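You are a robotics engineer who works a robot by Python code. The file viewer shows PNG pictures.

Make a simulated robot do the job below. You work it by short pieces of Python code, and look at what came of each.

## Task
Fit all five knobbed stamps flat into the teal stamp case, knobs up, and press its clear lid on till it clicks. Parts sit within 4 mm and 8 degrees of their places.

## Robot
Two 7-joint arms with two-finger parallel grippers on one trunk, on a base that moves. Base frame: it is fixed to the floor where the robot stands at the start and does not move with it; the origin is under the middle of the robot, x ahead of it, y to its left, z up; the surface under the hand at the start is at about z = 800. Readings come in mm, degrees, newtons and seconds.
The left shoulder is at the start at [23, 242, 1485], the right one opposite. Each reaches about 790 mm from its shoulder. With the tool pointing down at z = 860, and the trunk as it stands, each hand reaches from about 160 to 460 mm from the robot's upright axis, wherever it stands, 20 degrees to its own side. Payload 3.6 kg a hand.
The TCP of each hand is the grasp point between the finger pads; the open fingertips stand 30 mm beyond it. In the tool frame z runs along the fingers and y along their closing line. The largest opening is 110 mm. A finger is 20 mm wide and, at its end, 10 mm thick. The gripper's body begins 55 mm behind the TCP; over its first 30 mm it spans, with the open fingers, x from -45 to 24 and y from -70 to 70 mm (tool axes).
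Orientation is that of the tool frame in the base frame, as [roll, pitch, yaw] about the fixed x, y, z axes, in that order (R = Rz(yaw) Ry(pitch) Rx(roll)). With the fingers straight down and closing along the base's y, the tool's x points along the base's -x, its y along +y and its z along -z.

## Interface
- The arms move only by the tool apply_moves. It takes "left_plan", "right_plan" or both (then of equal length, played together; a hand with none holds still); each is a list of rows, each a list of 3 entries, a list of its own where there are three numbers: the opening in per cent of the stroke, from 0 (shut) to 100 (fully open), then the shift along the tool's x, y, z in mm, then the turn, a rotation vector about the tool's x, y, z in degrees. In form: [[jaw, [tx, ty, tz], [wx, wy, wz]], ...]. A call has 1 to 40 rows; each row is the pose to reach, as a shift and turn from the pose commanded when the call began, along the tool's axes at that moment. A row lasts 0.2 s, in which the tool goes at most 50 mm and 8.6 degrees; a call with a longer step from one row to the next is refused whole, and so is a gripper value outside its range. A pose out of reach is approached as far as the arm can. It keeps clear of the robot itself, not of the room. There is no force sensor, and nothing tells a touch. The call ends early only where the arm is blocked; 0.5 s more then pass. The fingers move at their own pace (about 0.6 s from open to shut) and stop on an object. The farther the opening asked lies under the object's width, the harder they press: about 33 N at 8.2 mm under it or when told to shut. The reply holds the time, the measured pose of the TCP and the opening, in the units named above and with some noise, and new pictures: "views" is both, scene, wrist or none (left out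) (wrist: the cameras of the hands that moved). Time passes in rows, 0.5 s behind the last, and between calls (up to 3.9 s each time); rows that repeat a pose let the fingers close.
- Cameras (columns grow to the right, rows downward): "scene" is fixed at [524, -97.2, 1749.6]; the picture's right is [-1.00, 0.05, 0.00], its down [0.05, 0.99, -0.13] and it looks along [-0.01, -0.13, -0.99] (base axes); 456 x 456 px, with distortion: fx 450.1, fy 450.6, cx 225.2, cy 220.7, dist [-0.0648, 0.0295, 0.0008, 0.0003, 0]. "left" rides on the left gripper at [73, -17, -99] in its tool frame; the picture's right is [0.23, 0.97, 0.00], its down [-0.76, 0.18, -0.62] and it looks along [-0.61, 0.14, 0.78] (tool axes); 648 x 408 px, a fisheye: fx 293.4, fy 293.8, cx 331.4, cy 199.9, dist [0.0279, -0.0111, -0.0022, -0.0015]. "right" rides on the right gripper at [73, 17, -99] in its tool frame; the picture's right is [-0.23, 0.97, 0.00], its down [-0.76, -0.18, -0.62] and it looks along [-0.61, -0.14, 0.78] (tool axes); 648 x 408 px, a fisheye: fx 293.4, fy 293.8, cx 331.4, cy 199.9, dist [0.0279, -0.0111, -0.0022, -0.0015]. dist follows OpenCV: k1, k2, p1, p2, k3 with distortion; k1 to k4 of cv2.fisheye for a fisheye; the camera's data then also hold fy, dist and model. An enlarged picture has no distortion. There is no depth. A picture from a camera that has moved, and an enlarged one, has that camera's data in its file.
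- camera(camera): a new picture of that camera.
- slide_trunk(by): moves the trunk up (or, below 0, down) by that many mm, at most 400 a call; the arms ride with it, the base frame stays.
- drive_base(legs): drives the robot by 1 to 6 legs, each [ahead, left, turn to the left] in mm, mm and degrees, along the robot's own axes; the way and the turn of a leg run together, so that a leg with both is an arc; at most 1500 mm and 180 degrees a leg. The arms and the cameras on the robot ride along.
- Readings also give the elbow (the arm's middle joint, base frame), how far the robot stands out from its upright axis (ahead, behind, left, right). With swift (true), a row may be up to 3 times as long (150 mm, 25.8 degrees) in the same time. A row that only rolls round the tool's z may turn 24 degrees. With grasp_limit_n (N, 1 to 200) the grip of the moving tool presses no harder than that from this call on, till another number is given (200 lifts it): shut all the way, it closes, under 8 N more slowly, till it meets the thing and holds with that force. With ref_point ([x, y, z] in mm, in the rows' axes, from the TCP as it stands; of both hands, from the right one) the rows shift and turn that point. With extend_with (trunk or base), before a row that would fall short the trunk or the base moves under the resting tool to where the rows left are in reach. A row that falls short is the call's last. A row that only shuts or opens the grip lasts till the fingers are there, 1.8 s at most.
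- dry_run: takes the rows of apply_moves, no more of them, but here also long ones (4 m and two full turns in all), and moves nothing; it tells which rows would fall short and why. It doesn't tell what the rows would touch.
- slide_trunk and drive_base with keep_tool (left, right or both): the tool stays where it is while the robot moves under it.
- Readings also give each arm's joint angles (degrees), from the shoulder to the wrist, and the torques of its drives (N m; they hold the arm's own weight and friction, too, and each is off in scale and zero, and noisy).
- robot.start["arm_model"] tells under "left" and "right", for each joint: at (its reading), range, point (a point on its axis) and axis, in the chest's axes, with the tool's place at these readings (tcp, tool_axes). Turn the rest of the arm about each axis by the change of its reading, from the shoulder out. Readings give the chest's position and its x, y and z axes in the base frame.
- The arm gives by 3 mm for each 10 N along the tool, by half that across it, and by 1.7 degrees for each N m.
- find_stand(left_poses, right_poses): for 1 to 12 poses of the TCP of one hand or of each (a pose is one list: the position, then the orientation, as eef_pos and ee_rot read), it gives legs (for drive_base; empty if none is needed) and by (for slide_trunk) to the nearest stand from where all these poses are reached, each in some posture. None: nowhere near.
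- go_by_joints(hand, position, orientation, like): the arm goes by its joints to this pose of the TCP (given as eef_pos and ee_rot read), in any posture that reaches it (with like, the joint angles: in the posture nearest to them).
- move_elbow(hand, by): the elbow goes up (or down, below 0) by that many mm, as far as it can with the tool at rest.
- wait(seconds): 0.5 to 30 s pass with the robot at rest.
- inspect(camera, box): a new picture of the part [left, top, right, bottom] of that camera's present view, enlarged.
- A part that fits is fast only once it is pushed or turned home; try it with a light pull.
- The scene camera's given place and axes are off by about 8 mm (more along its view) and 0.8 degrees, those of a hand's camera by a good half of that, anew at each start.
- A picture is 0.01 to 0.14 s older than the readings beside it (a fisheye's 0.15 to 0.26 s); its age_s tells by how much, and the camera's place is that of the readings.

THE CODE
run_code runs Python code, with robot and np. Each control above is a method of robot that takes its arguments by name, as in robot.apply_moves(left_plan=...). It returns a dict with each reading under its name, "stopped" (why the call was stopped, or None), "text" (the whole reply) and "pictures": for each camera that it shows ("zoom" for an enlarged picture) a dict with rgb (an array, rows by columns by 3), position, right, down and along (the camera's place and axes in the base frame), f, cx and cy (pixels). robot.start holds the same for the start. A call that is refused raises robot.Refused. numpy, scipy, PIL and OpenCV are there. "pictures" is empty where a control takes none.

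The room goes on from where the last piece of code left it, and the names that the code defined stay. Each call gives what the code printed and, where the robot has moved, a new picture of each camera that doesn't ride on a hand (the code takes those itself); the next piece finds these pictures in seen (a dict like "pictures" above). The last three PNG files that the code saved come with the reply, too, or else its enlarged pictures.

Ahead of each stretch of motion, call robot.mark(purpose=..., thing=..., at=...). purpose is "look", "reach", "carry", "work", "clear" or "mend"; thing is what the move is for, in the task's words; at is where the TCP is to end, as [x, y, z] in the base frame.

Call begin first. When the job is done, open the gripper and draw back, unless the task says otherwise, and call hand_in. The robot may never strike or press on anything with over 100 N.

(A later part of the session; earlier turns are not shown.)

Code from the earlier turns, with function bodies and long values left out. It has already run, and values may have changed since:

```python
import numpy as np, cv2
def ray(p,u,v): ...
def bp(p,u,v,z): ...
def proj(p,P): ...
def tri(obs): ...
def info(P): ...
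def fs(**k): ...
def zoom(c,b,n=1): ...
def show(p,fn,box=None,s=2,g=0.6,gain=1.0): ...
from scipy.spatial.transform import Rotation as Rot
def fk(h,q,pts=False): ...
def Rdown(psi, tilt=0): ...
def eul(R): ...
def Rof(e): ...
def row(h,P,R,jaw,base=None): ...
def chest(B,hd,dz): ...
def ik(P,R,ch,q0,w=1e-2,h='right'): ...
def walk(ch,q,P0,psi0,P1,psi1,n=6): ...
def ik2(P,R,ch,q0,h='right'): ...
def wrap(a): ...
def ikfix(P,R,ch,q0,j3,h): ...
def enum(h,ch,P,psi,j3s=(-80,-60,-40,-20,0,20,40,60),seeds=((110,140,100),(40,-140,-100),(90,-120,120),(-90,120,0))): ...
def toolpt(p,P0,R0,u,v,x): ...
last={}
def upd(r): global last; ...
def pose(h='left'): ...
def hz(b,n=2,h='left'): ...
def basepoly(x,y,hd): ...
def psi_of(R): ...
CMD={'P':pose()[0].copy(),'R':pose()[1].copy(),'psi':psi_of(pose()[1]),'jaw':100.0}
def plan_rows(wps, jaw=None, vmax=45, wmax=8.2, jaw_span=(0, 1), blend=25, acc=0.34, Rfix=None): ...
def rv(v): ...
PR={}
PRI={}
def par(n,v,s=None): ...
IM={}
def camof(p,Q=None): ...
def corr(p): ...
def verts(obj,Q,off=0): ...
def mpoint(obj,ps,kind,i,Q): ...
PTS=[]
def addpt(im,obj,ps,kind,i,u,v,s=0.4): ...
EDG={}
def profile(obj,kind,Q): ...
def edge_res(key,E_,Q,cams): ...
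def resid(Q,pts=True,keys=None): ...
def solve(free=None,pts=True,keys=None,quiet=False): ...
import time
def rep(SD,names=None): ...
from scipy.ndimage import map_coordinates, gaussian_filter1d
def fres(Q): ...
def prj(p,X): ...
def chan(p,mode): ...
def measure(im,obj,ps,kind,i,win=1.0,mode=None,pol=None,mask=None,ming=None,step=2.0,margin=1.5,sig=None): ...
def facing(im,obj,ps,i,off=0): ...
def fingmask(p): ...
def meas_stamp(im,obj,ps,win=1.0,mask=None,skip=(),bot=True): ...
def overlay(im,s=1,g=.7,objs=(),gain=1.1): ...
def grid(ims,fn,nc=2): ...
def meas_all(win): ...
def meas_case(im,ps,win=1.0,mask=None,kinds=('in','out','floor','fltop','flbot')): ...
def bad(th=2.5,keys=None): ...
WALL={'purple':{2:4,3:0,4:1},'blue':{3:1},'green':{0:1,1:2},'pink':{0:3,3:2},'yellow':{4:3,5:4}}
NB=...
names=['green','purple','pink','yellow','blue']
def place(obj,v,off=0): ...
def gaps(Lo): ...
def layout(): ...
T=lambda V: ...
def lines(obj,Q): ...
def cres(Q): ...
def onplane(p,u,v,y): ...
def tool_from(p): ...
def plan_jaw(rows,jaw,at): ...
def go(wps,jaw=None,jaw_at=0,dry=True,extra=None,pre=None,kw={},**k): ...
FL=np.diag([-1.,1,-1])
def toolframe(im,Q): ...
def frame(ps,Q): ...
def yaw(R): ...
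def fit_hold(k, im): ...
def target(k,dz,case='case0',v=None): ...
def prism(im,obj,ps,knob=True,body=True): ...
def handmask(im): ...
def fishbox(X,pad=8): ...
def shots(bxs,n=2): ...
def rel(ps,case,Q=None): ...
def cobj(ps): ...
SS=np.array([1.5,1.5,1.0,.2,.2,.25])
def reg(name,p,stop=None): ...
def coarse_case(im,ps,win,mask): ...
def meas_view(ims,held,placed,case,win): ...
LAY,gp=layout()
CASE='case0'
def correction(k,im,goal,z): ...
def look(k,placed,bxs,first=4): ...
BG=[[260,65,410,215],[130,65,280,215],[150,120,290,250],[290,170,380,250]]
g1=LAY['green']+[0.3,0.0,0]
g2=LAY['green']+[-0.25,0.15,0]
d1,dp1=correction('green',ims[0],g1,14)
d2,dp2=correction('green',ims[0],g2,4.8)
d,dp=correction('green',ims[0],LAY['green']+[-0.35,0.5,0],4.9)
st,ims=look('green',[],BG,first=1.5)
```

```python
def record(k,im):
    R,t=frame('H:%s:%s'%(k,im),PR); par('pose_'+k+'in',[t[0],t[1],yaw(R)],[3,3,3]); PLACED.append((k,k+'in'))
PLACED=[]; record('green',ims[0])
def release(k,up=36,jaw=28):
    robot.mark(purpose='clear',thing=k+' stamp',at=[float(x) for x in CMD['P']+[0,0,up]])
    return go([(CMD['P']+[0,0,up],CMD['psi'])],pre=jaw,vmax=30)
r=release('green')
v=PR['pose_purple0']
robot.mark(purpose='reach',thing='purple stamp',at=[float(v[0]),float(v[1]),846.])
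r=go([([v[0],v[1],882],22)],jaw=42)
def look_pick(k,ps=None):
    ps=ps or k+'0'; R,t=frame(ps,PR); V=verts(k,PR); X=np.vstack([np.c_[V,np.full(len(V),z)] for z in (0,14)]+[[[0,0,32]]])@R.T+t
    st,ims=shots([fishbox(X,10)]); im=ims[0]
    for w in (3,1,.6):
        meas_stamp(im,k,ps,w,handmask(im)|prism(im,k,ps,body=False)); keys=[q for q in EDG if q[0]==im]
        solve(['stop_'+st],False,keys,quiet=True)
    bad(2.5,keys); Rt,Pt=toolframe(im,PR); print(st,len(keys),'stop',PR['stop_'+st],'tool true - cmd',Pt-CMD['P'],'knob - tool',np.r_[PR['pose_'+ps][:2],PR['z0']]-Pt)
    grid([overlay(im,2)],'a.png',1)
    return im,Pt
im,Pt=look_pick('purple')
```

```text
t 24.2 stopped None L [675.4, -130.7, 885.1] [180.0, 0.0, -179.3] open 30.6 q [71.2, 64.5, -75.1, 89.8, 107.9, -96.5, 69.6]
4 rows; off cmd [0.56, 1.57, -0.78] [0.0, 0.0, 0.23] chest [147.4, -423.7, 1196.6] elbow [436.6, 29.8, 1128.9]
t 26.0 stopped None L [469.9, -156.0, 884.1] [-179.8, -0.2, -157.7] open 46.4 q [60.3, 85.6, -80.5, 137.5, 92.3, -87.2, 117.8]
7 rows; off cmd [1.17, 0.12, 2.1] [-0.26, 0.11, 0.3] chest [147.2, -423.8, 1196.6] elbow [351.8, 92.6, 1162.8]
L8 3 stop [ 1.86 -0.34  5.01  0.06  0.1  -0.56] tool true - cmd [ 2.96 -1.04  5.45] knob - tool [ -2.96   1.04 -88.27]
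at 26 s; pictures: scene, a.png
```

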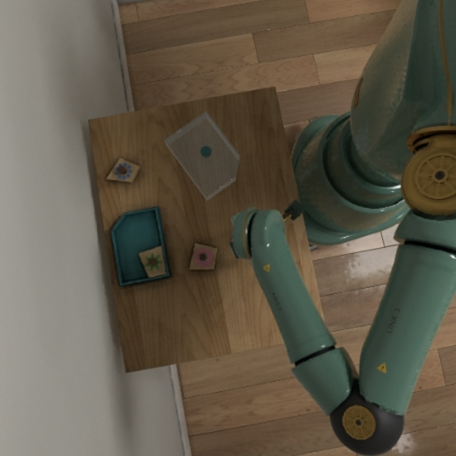

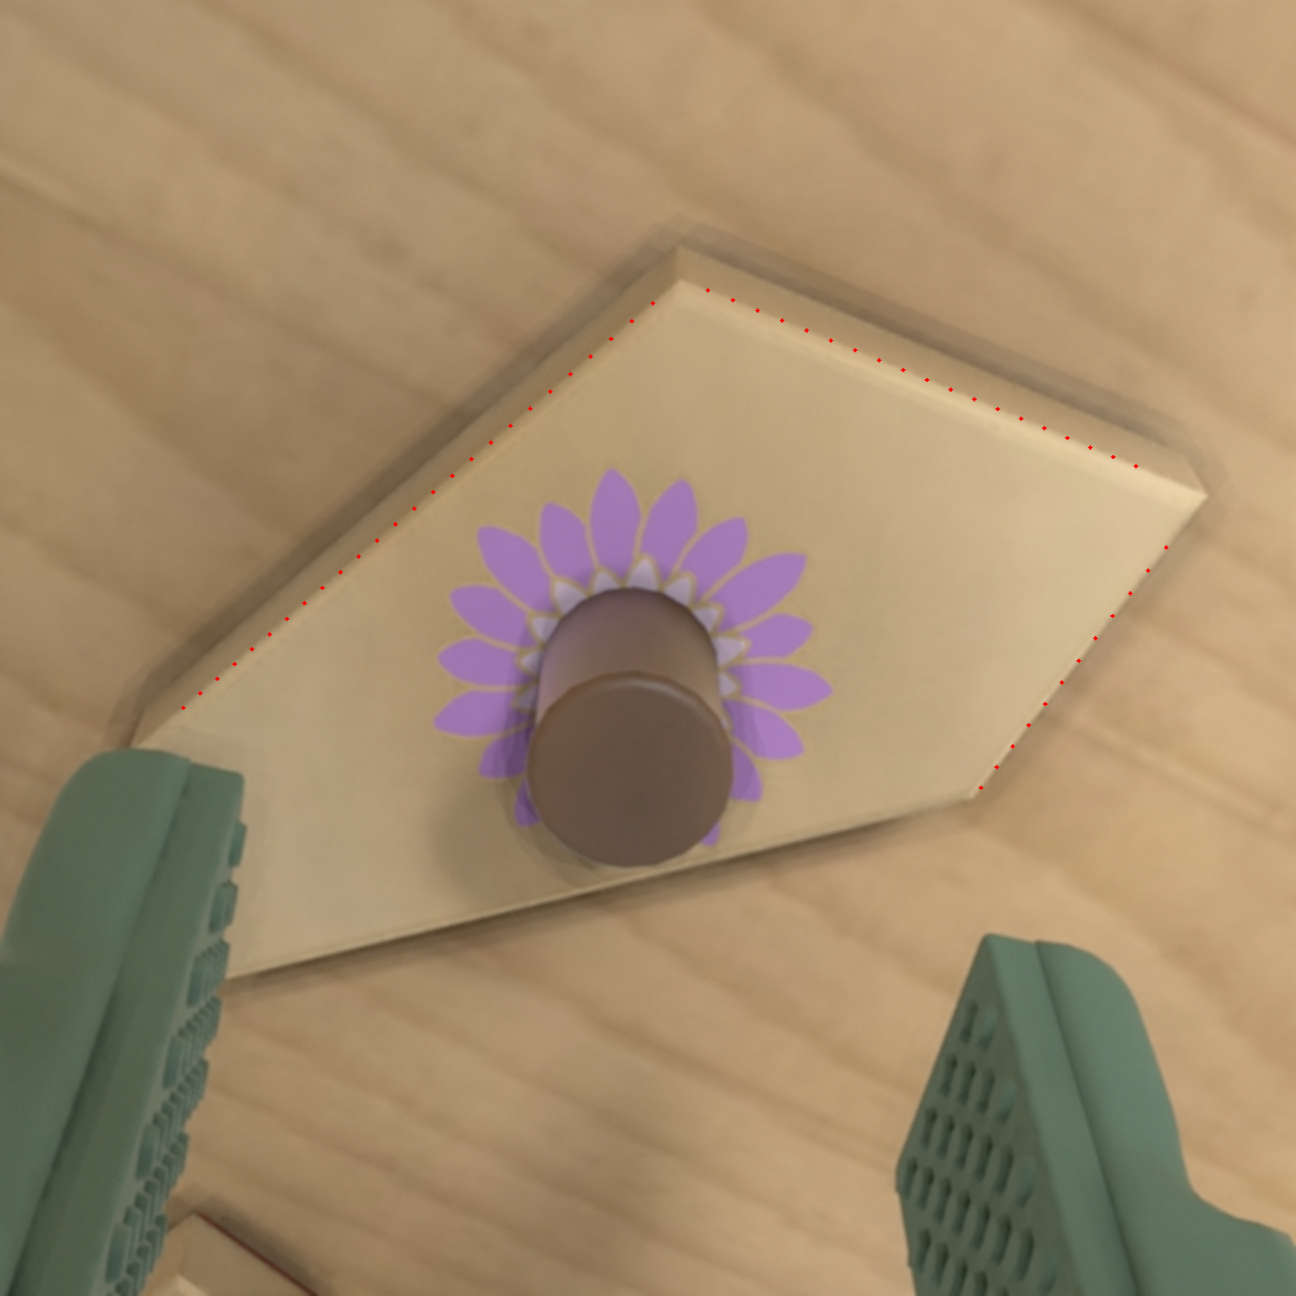

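```python
def profile(obj,kind,Q):
    if obj=='case':
        zf,zr,w,fo,c,ft=Q['cprof']
        return {'in':[(0,zr-c),(c,zr)],'out':[(w,zr-c),(w-c,zr)],'floor':[(0,zf)],'fltop':[(fo,ft)],'flbot':[(fo,0)]}[kind]
    return {'top':[(0,Q['zs'][0]),(-1,Q['zs'][0]+1)],'bot':[(0,Q['zb'][0])],'ntop':[(0,Q['zs'][0])]}[kind]
def meas_stamp(im,obj,ps,win=1.0,mask=None,skip=(),bot=True,ntop=True):
    for i in range(len(lines(obj,PR)[0])):
        for kd in ('top','bot','ntop'): EDG.pop((im,obj,ps,kd,i),None)
        if i in skip: continue
        fc=facing(im,obj,ps,i)
        if fc<0.0: measure(im,obj,ps,'top',i,win,'red',-1,mask)
        else:
            if bot and fc>.1: measure(im,obj,ps,'bot',i,min(win,fc*4),'red',-1,mask,ming=1.2,sig=.12)
            if ntop and fc>.1 and win<.8: measure(im,obj,ps,'ntop',i,min(win,.5),'red',-1,mask,ming=2,sig=.15)
def coarse_stamp(im,obj,ps,mask,rng=5):
    p=IM[im]; R,t=frame(ps,PR); V=verts(obj,PR); a,_=lines(obj,PR); X=[];N=[];Tn=[]
    for i in range(len(V)):
        A,B=V[i],V[(i+1)%len(V)]; L=np.linalg.norm(B-A); ss=np.arange(1,L-1,1.5)/L
        for z in ([13.1,3.] if facing(im,obj,ps,i)>0 else [13.1]):
            for s in ss: X.append([*(A+(B-A)*s),z]); N.append([np.cos(a[i]),np.sin(a[i]),0]); Tn.append([*(B-A)/L,0])
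    X=np.array(X);N=np.array(N);Tn=np.array(Tn); sg=-np.ones(len(X))
    o,_=camof(p); ol=R.T@(o-t); a0=np.arctan2(-ol[1],-ol[0])
    for b in a0+np.linspace(-1.5,1.5,30):
        X=np.vstack([X,[7*np.cos(b),7*np.sin(b),30.8]]); N=np.vstack([N,[np.cos(b),np.sin(b),0]]); Tn=np.vstack([Tn,[-np.sin(b),np.cos(b),0]]); sg=np.r_[sg,1]
    km=np.arange(len(X))>=len(X)-30
    g=cv2.GaussianBlur(chan(p,'red'),(0,0),1.3); gx=cv2.Sobel(g,cv2.CV_32F,1,0)/8; gy=cv2.Sobel(g,cv2.CV_32F,0,1)/8; gx[mask]=0; gy[mask]=0
    W=X@R.T+t; uv,_=prj(p,W); tv=prj(p,(X+Tn*.5)@R.T+t)[0]-uv; nv=np.c_[-tv[:,1],tv[:,0]]; nv/=np.linalg.norm(nv,axis=1)[:,None]
    nv*=np.sign((nv*(prj(p,(X+N)@R.T+t)[0]-uv)).sum(1))[:,None]; best=(-1e9,0,0)
    for dx in np.arange(-rng,rng+.01,.25):
        for dy in np.arange(-rng,rng+.01,.25):
            u=prj(p,W+[dx,dy,0])[0]; c=[u[:,1],u[:,0]]
            v=sg*(map_coordinates(gx,c,order=1)*nv[:,0]+map_coordinates(gy,c,order=1)*nv[:,1]); sc=np.sqrt(np.maximum(v,0)+.3).sum()
            if sc>best[0]: best=(sc,dx,dy)
    return np.array(best[1:])
def fit_pick(k,im,ps=None):
    ps=ps or k+'0'; st=IM[im]['stop']; PR['stop_'+st][:]=0
    PR['stop_'+st][:2]=-coarse_stamp(im,k,ps,handmask(im))
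    for w in (.9,.5):
        meas_stamp(im,k,ps,w,handmask(im)|prism(im,k,ps,body=False)); keys=[q for q in EDG if q[0]==im]
        solve(['stop_'+st],False,keys,quiet=True)
    bad(2.5,keys); Rt,Pt=toolframe(im,PR); print(st,len(keys),'stop',PR['stop_'+st],'tool true - cmd',Pt-CMD['P'],'knob - tool',np.r_[PR['pose_'+ps][:2],PR['z0']]-Pt)
    grid([overlay(im,2)],'a.png',1)
    return im,Pt
def look_pick(k,ps=None):
    ps=ps or k+'0'; R,t=frame(ps,PR); V=verts(k,PR); X=np.vstack([np.c_[V,np.full(len(V),z)] for z in (0,14)]+[[[0,0,32]]])@R.T+t
    st,ims=shots([fishbox(X,10)]); return fit_pick(k,ims[0],ps)
im,Pt=fit_pick('purple',im)
# the case and the green stamp in the scene camera
reg('S8a',zoom('scene',[104,200,180,276],3)); reg('S8b',zoom('scene',[104,220,180,296],3))
par('pose_case1',PR['pose_case0'],[3,3,3])
for w in (1.2,.6):
    for s_ in ['S8a','S8b']: meas_case(s_,'case1',w,prism(s_,'green','greenin'))
    meas_stamp('S8b','green','greenin',w,bot=False)
    keys=[q for q in EDG if q[0] in ('S8a','S8b')]; solve(['pose_case1','pose_greenin'],False,keys)
print('case moved',PR['pose_case1']-PR['pose_case0'],'green',rel('greenin','case1')[0]-LAY['green'])
grid([overlay('S8b',2)],'b.png',1)
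```

```text
L8 6 stop [ 4.44  1.68  0.79  0.06 -0.01 -0.32] tool true - cmd [5.55 0.98 1.23] knob - tool [ -5.55  -0.98 -84.04]
it 3 chi2 13.0 n 33
it 1 chi2 14.9 n 35
case moved [ 0.05  0.06 -0.06] green [-0.54  0.17 -0.29]
at 26 s; pictures: a.png, b.png
```

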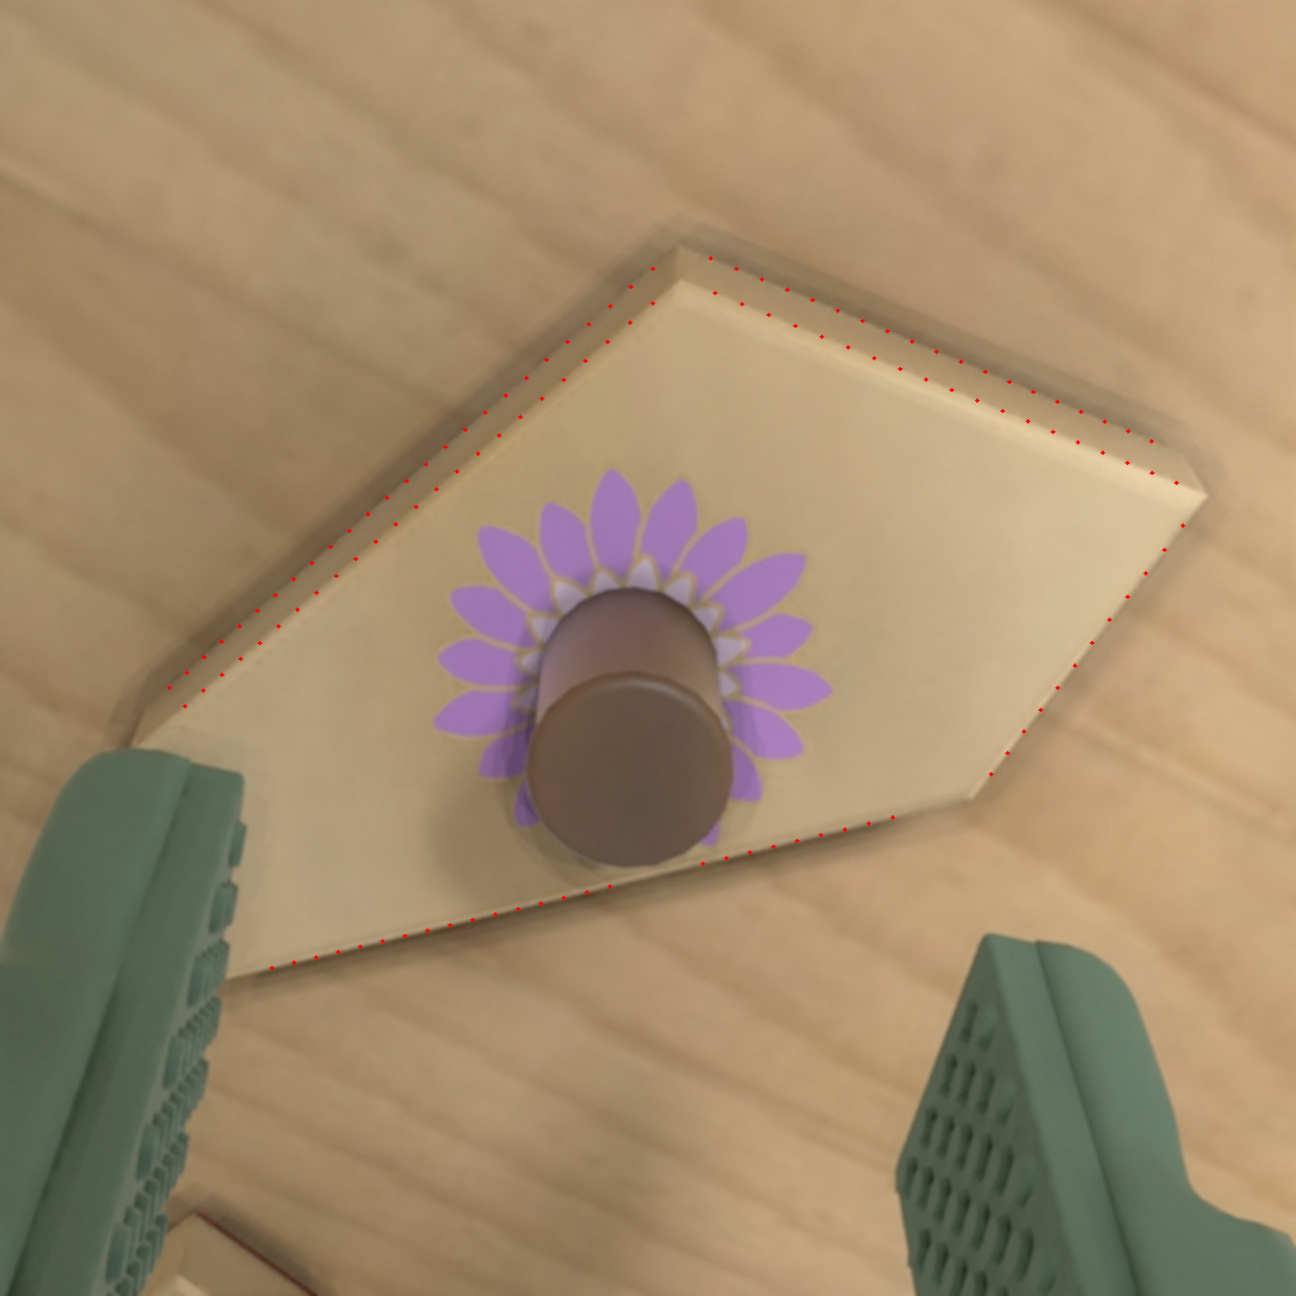

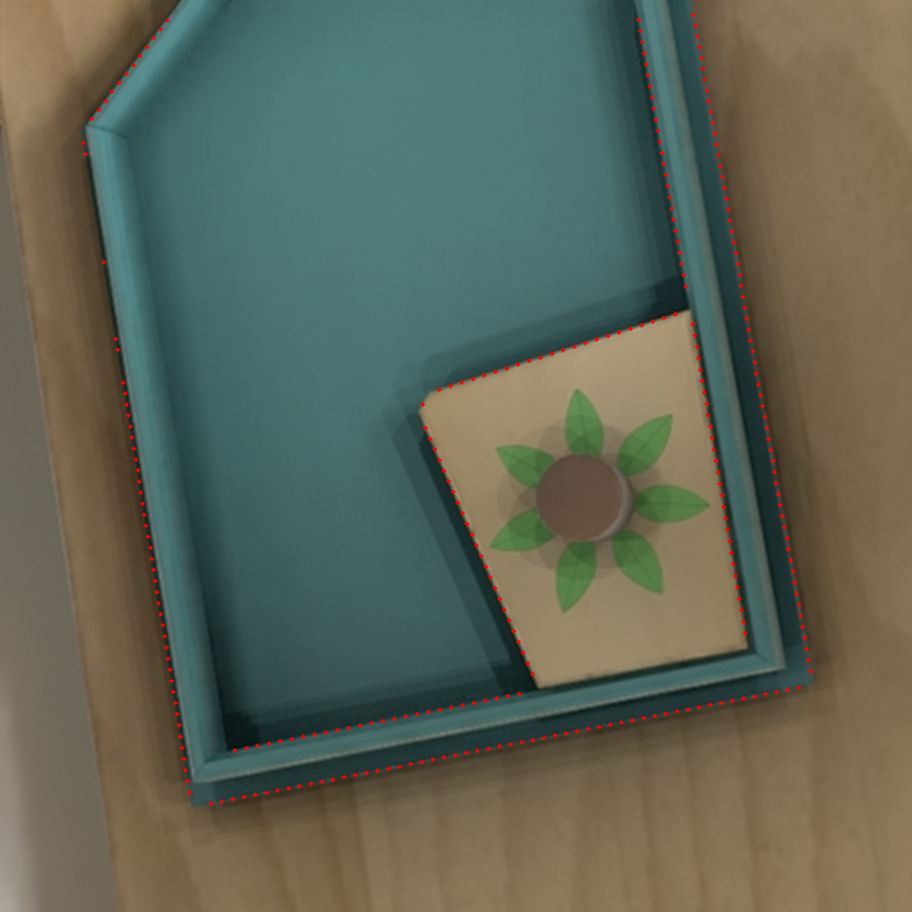

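```python
def grasp(k,Pt,ps=None,zt=46.7):
    ps=ps or k+'0'; d=np.r_[PR['pose_'+ps][:2],PR['z0'][0]+zt]-Pt; T_=CMD['P']+d
    r=go([(T_+[0,0,14],CMD['psi']),(T_,CMD['psi'])],vmax=22,blend=10,extra=[0])
    R,t=frame(ps,PR); V=verts(k,PR); X=np.vstack([np.c_[V,np.full(len(V),z)] for z in (0,14)])@R.T+t
    st,ims=shots([fishbox(X,14)]); return ims[0]
def fit_hold(k,im,ps=None):
    # the stamp still lies on the table in this picture
    ps=ps or k+'0'; st=IM[im]['stop']; v=PR['pose_'+ps]
    par('pose_'+k+'1',[*v],[1,1,3]); PR['stop_'+st][:]=0; PRI['stop_'+st]=(np.zeros(6),SS*[3,3,1.5,1,1,1])
    PR['stop_'+st][:2]=-coarse_stamp(im,k,k+'1',handmask(im),7)
    for w in (1.2,.6,.5):
        meas_stamp(im,k,k+'1',w,handmask(im)|prism(im,k,k+'1',body=False)); keys=[q for q in EDG if q[0]==im]
        SD=solve(['pose_'+k+'1','stop_'+st],False,keys,quiet=True)
    bad(2,keys); Rt,Pt=toolframe(im,PR); A=Rt@FL
    R,t=frame(k+'1',PR); x=A.T@(t-Pt); Rl=A.T@R; th=yaw(Rl); w=Rot.from_matrix(Rl@rv([0,0,-th])).as_rotvec(degrees=True)
    par('hold_'+k,[x[0],x[1],th,x[2],w[0],w[1]],[.5,.3,.5,.4,.4,.4])
    print('hold',PR['hold_'+k],'edges',len(keys),'stop',PR['stop_'+st],SD['stop_'+st],'turned',PR['pose_'+k+'1'][2]-v[2])
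    grid([overlay(im,2)],'a.png',1)
im=grasp('purple',Pt); fit_hold('purple',im)
```

```text
t 27.6 stopped None L [463.4, -157.0, 845.6] [-179.9, -0.3, -157.7] open 13.2 q [55.7, 82.6, -83.3, 134.3, 84.1, -82.1, 117.5]
5 rows; off cmd [0.21, 0.1, 0.94] [-0.21, 0.24, 0.3] chest [147.4, -423.9, 1196.6] elbow [357.8, 86.7, 1152.6]
hold [  5.33  -0.09 -22.06 -46.09   0.08  -0.35] edges 6 stop [-1.08 -0.75  0.8  -0.04  0.09 -0.  ] [0.99 0.99 0.21 0.19 0.18 0.25] turned 0.12086163626700203
at 28 s; pictures: scene, a.png
```

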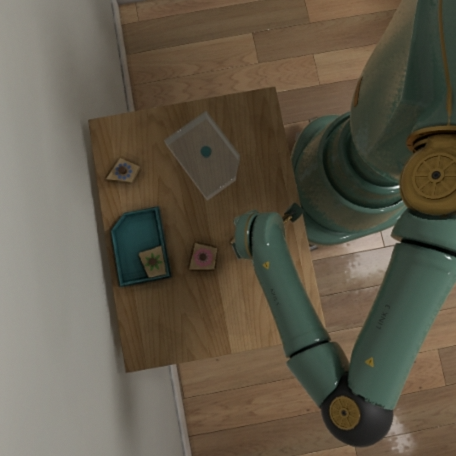

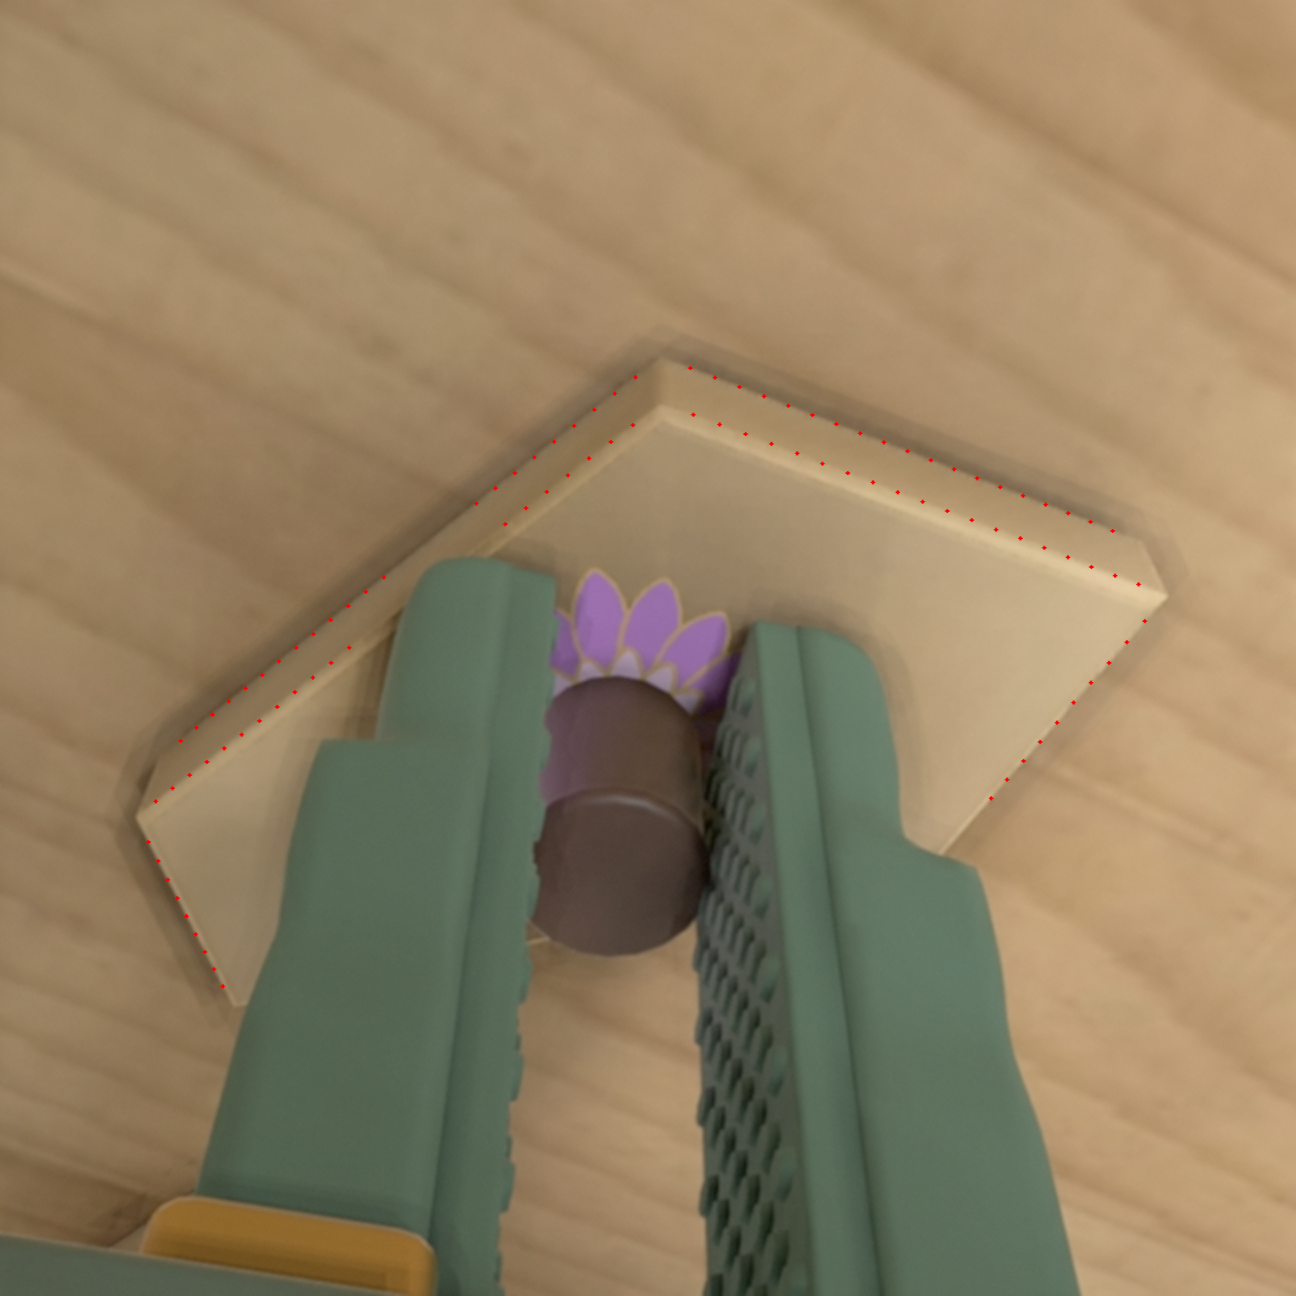

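```python
for s_,sg in [('L8',4),('L4',2),('L2',2),('L5',1.5),('L6',1.5),('L7',1.5)]: PRI['stop_'+s_]=(np.zeros(6),SS*sg)
SS=np.array([.8,.8,.7,.2,.2,.25])
def settle():
    global last
    last=robot.wait(seconds=0.5)
def carry(k,lift=48,hov=21,psi_hint=None):
    P1,ps1=target(k,hov,CASE); P0=CMD['P'].copy()
    if psi_hint is not None: ps1=psi_hint+wrap(ps1-psi_hint)
    print('to',P1,ps1)
    robot.mark(purpose='carry',thing=k+' stamp',at=[float(x) for x in target(k,5,CASE)[0]])
    r=go([(P0+[0,0,lift],CMD['psi']),([P1[0],P1[1],P0[2]+lift],ps1),(P1,ps1)],vmax=36,blend=20)
    settle(); return r
r=carry('purple')
V=robot.camera(camera='left')['pictures']['left']; show(V,'a.png',s=2,g=.8);
```

```text
to [ 710.61 -214.56  866.27] -109.10671456935307
t 32.2 stopped None L [711.6, -214.1, 865.8] [180.0, -0.1, 71.3] open 13.2 q [69.1, 48.0, -69.5, 78.2, 103.3, -101.8, -34.4]
20 rows; off cmd [0.99, 0.46, -0.47] [0.09, -0.03, 0.41] chest [147.3, -423.8, 1197.0] elbow [481.2, -40.4, 1091.3]
at 33 s; pictures: scene, a.png
```

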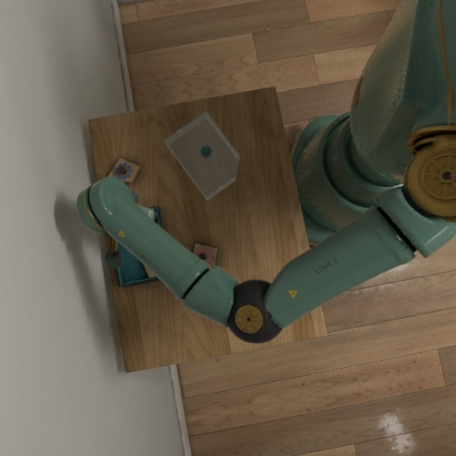

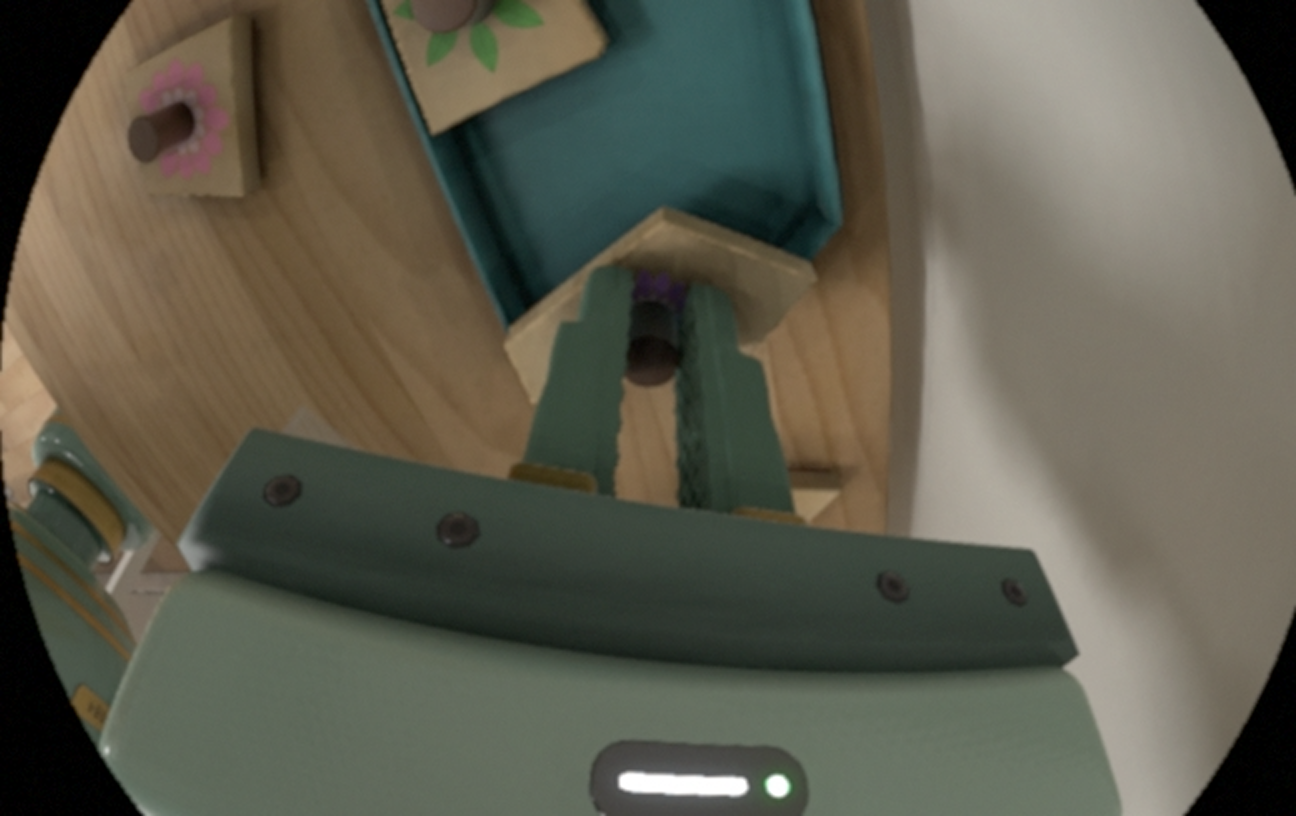

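```python
def meas_placed(im,k,ps,case,win,mask):
    # a stamp in the case: its top edges; bottom edges only where they face open floor
    for i in range(len(lines(k,PR)[0])):
        for kd in ('top','bot','ntop'): EDG.pop((im,k,ps,kd,i),None)
        fc=facing(im,k,ps,i)
        if fc<0.0: measure(im,k,ps,'top',i,win,'red',-1,mask,ming=2.5)
        elif i not in WALL[k] and not any((a==k and ia==i and b in dict(PLACED)) or (b==k and ib==i and a in dict(PLACED)) for a,ia,b,ib in NB):
            measure(im,k,ps,'bot',i,win,'red',-1,mask,ming=2.5,sig=.12)
def meas_view(ims,held,placed,case,win):
    for im in ims:
        hm=handmask(im); m=hm.copy()
        if held:
            hp='H:%s:%s'%(held,im); meas_stamp(im,held,hp,min(win,1.0),hm|prism(im,held,hp,body=False)); m|=prism(im,held,hp)
        for k,ps in placed: m|=prism(im,k,ps,body=False)
        for k,ps in placed: meas_placed(im,k,ps,case,min(win,2.5),m)
        for k,ps in placed: m|=prism(im,k,ps)
        (coarse_case if win>2 else meas_case)(im,case,win,m)
def look(k,placed,bxs=None,first=3,ims=None):
    if ims is None: st,ims=shots(bxs)
    st=IM[ims[0]]['stop']
    for w in (first,1.0,.6):
        meas_view(ims,k,placed,CASE,w); keys=[q for q in EDG if q[0] in ims]
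        SD=solve((['hold_'+k] if k else [])+['stop_'+st],False,keys,quiet=True)
    bad(2.5,keys); print(st,'edges',len(keys),'stop',PR['stop_'+st],SD['stop_'+st][:3],'pic tool',tool_from(IM[ims[0]])[0]-CMD['P'])
    if k: report(k,ims[0],placed)
    grid([overlay(i) for i in ims],'a.png')
    return st,ims
def report(k,im,placed):
    v,h,tl=rel('H:%s:%s'%(k,im),CASE); print('hold',PR['hold_'+k],'\nat',v,'h',round(h,2),'tilt',tl,'off',v-LAY[k])
    Lo={k:v}; Lo.update({a:rel(ps,CASE)[0] for a,ps in placed}); print({q:g.round(2).tolist() for q,g in gaps(Lo).items() if k in q})
BP=[[240,80,420,230],[340,40,440,150],[175,0,315,120],[330,0,430,90]]
st,ims=look('purple',PLACED,BP)
reg('S9',zoom('scene',[104,180,180,256],2)); grid([overlay('S9',2,objs=cobj('case0')+[('purple','H:purple:'+ims[0],0,13.1,(255,0,0))])],'b.png',1)
```

```text
L10 edges 22 stop [ 0.84 -1.08  2.65 -0.4  -0.31 -0.23] [0.23 0.19 0.12] pic tool [-0.44  1.04 -2.  ]
hold [  5.27  -0.15 -22.07 -46.02   0.42  -0.  ] 
at [  -5.67  -51.92 -139.69] h 21.71 tilt [-0.53 -0.75] off [ 0.71 -0.3   0.25]
{('purple', 'wall4'): [0.19, 0.06], ('purple', 'wall0'): [0.47, 0.18], ('purple', 'wall1'): [1.51, 1.41]}
at 33 s; pictures: a.png, b.png
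```

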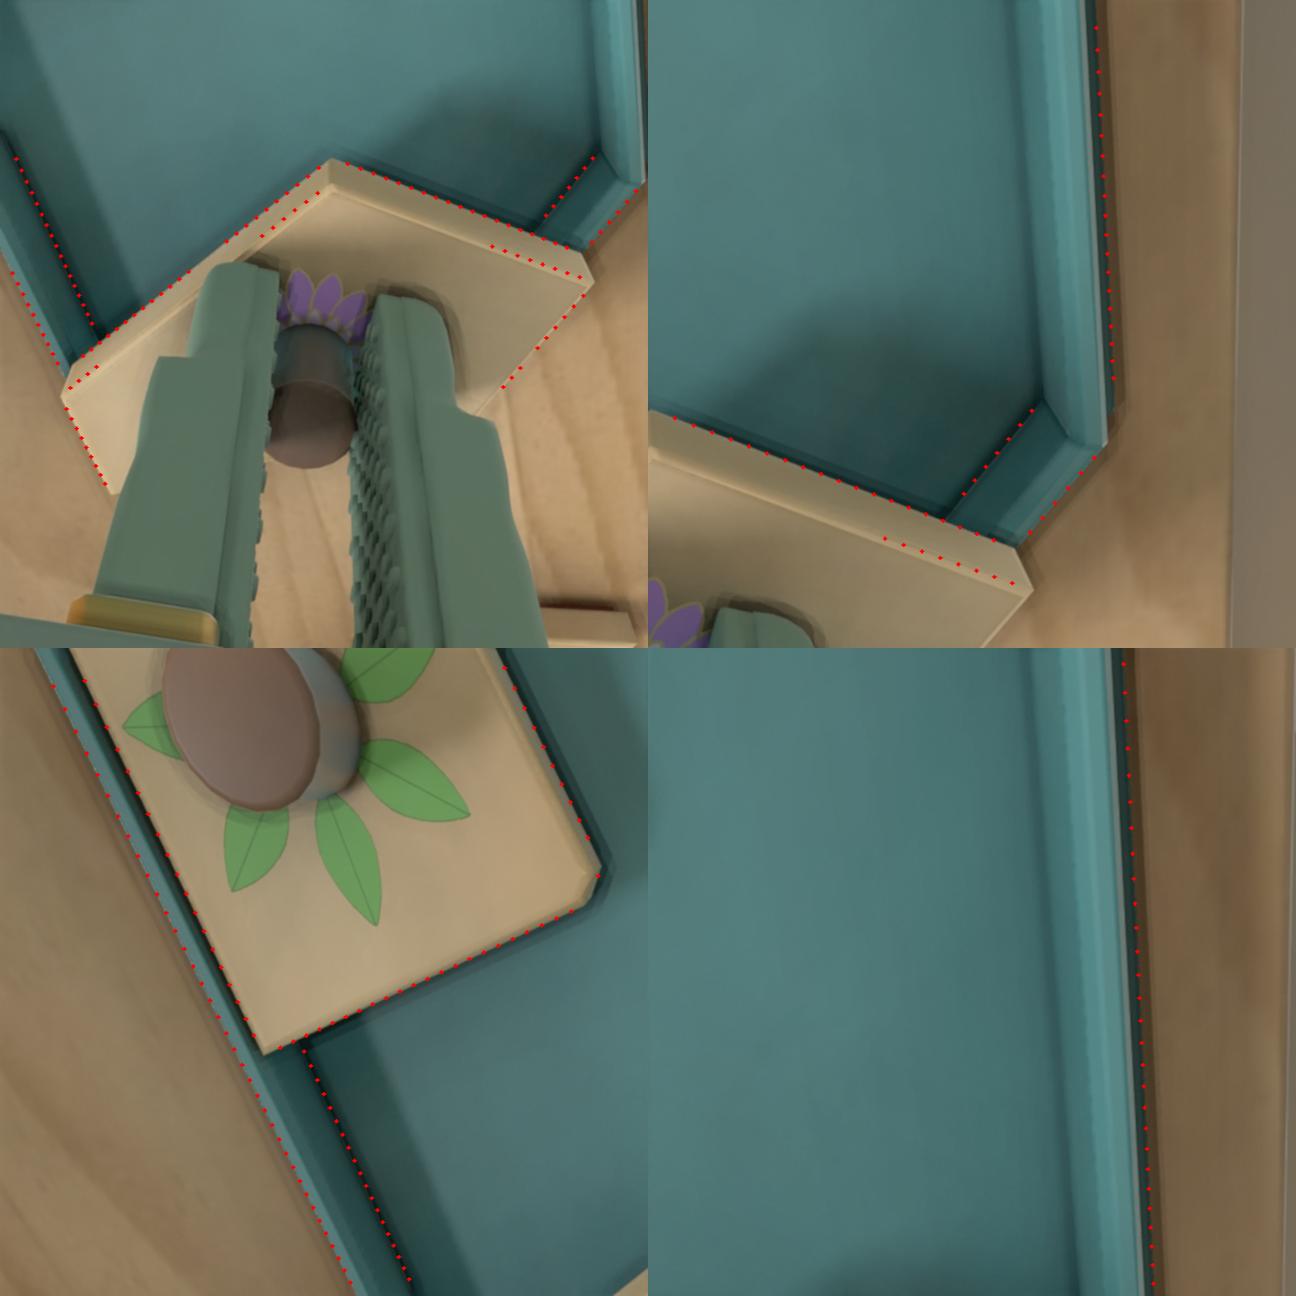

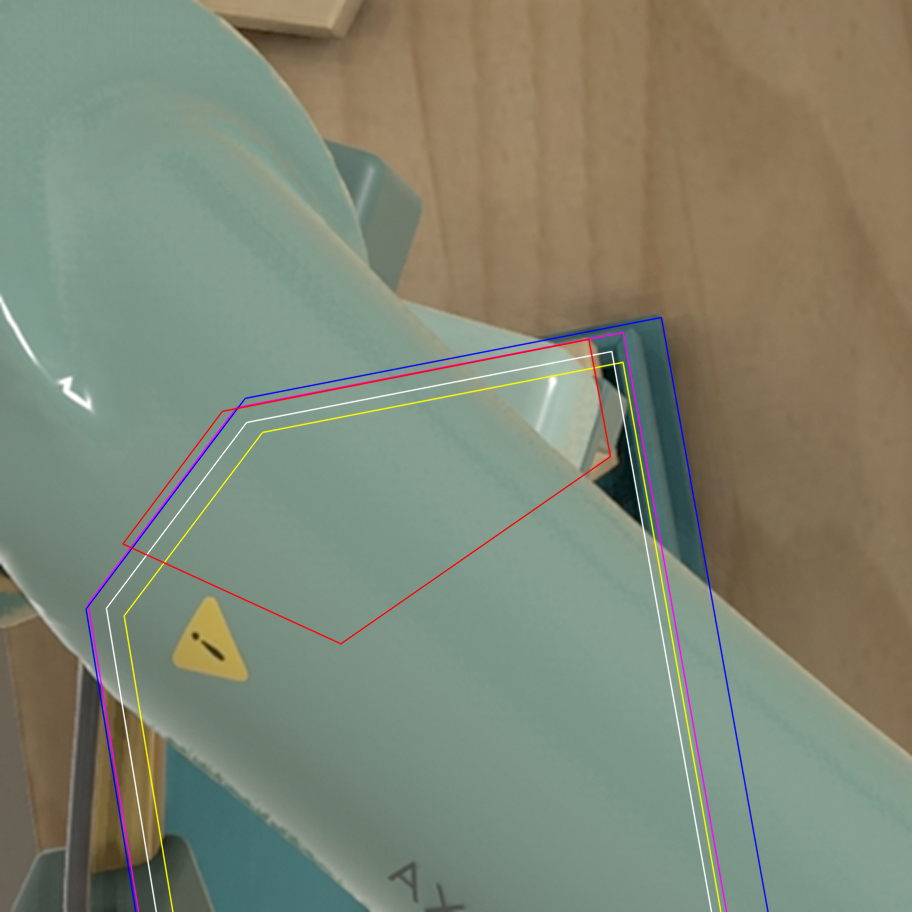

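```python
SS=np.array([1.0,1.0,1.2,.25,.25,.25])
PRI['stop_'+st]=(np.zeros(6),SS)
# scene pictures S8 showed the case unmoved: tie them to the same pose
for q in [q for q in EDG if q[2]=='case1']: EDG[(q[0],q[1],'case0',q[3],q[4])]=EDG.pop(q)
PR.pop('pose_case1'); PRI.pop('pose_case1')
# faster full solve: only the blocks that depend on a parameter are recomputed
def deps(key):
    im,obj,ps=key[:3]; p=IM[im]; d={'cam_'+p['cam'],'z0','zs','zb','zk'}
    if p['stop']: d.add('stop_'+p['stop'])
    d|={'cdim','cprof'} if obj=='case' else {'ang_'+obj,'dist_'+obj}
    d|={'hold_'+ps.split(':')[1]} if ps.startswith('H:') else {'pose_'+ps,'cprof'}
    return d
def blocks():
    B=[]
    def mk_pt(pt):
        im,obj,ps,kind,i,u,v,s=pt; p=IM[im]
        def f(Q):
            o,R=camof(p,Q); X=R.T@(mpoint(obj,ps,kind,i,Q)-o)
            return np.array([X[0]/X[2]-(u-p['cx'])/p['f'],X[1]/X[2]-(v-p['cy'])/p['f']])*X[2]**2/np.linalg.norm(X)/s
        return f
    for pt in PTS: B.append((mk_pt(pt),deps(pt)))
    for key in EDG: B.append(((lambda Q,key=key: edge_res(key,EDG[key],Q,{key[0]:camof(IM[key[0]],Q)})/EDG[key]['s']),deps(key)))
    B.append((fres,{'cam_left','fing'})); B.append((cres,{'cdim'}|{a+k for k in names for a in ('ang_','dist_')}))
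    return B
def solve_all(its=4):
    B=blocks(); free=list(PR); idx=dict(zip(free,np.cumsum([0]+[len(PR[n]) for n in free]))); N=sum(len(PR[n]) for n in free)
    for it in range(its):
        Hh=np.eye(N)*1e-6; g=np.zeros(N); chi=0; n_=0
        for f,dp in B:
            r=f(PR); cols=[];J=[]
            for n in dp:
                if n not in PR: continue
                for j in range(len(PR[n])):
                    Q=dict(PR); Q[n]=PR[n].copy(); Q[n][j]+=1e-4; J.append((f(Q)-r)/1e-4); cols.append(idx[n]+j)
            J=np.array(J).T; w=1/np.sqrt(1+r*r/4); Hh[np.ix_(cols,cols)]+=J.T@(J*w[:,None]); g[cols]+=J.T@(w*r); chi+=r@r; n_+=len(r)
        for n in free:
            if n in PRI:
                c=idx[n]+np.arange(len(PR[n])); Hh[c,c]+=1/PRI[n][1]**2; g[c]+=(PR[n]-PRI[n][0])/PRI[n][1]**2
        stp=-np.linalg.solve(Hh,g)
        for n in free: PR[n]=PR[n]+stp[idx[n]:idx[n]+len(PR[n])]
        if -stp@g<.05: break
    sd=np.sqrt(np.diag(np.linalg.inv(Hh))); print('it',it,'chi2',round(chi,1),'n',n_)
    return {n:sd[idx[n]:idx[n]+len(PR[n])] for n in free}
t0=time.time(); SD=solve_all(); print(time.time()-t0)
rep(SD,['cam_left','z0','zs','zb','cdim','cprof','hold_purple','stop_'+st]); bad()
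LAY,gp=layout(); print(gp,'green',rel('greenin',CASE)[0]-LAY['green']); report('purple',ims[0],PLACED)
```

```text
it 2 chi2 110.7 n 667
5.815040349960327
cam_left [ 0.82  1.62 -0.6  -0.03  0.01  0.07] +- [0.35 0.36 0.43 0.11 0.12 0.11]
z0 [798.87] +- [0.5]
zs [13.22] +- [0.18]
zb [3.21] +- [0.19]
cdim [ 95.62 139.52  29.82  28.07] +- [0.26 0.36 0.13 0.13]
cprof [ 5.03 18.95  4.05  7.68  1.61  4.66] +- [0.19 0.31 0.11 0.07 0.28 0.56]
hold_purple [  5.24  -0.14 -22.1  -46.02   0.4    0.03] +- [0.23 0.14 0.23 0.26 0.3  0.31]
stop_L10 [ 0.44 -0.62  1.91 -0.23 -0.04 -0.1 ] +- [0.72 0.7  0.49 0.2  0.2  0.13]
[0.52 1.02] green [-0.45  0.08 -0.45]
hold [  5.24  -0.14 -22.1  -46.02   0.4    0.03] 
at [  -5.49  -51.97 -139.61] h 21.28 tilt [-0.29 -0.51] off [ 0.9  -0.48  0.35]
{('purple', 'wall4'): [-0.2, -0.37], ('purple', 'wall0'): [0.18, -0.22], ('purple', 'wall1'): [1.56, 1.43]}
at 33 s; pictures: none, as the robot has not moved
```

```python
def enter(k,im,g1,g2,z2=6.3,z1=19.8):
    d1,dp1=correction(k,im,LAY[k]+g1,z1); d2,dp2=correction(k,im,LAY[k]+g1,13); d3,dp3=correction(k,im,LAY[k]+g2,z2)
    r=go([(CMD['P']+d1,CMD['psi']+dp1),(CMD['P']+d2,CMD['psi']+dp2),(CMD['P']+d3,CMD['psi']+dp3)],vmax=5,blend=1,acc=.5)
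    settle(); return r
r=enter('purple',ims[0],[0.2,1.0,0],[0.0,0.3,0])
st,ims=look('purple',PLACED,BP)
```

```text
t 34.2 stopped None L [710.9, -213.9, 852.3] [179.9, -0.1, 70.9] open 13.2 q [67.5, 47.4, -69.4, 76.9, 101.5, -99.8, -36.4]
5 rows; off cmd [1.29, 0.02, 1.02] [0.06, -0.13, 0.36] chest [147.4, -423.8, 1197.0] elbow [479.3, -41.8, 1087.7]
L11 edges 22 stop [ 0.17  0.1   1.48 -0.19 -0.01 -0.08] [0.2  0.16 0.11] pic tool [-0.03  0.74 -0.98]
hold [  5.22  -0.1  -22.13 -45.93   0.17  -0.22] 
at [  -6.28  -50.75 -140.11] h 6.99 tilt [-0.36 -0.08] off [ 0.11  0.74 -0.15]
{('purple', 'wall4'): [0.94, 1.01], ('purple', 'wall0'): [1.19, 1.36], ('purple', 'wall1'): [0.61, 0.67]}
at 35 s; pictures: scene, a.png
```

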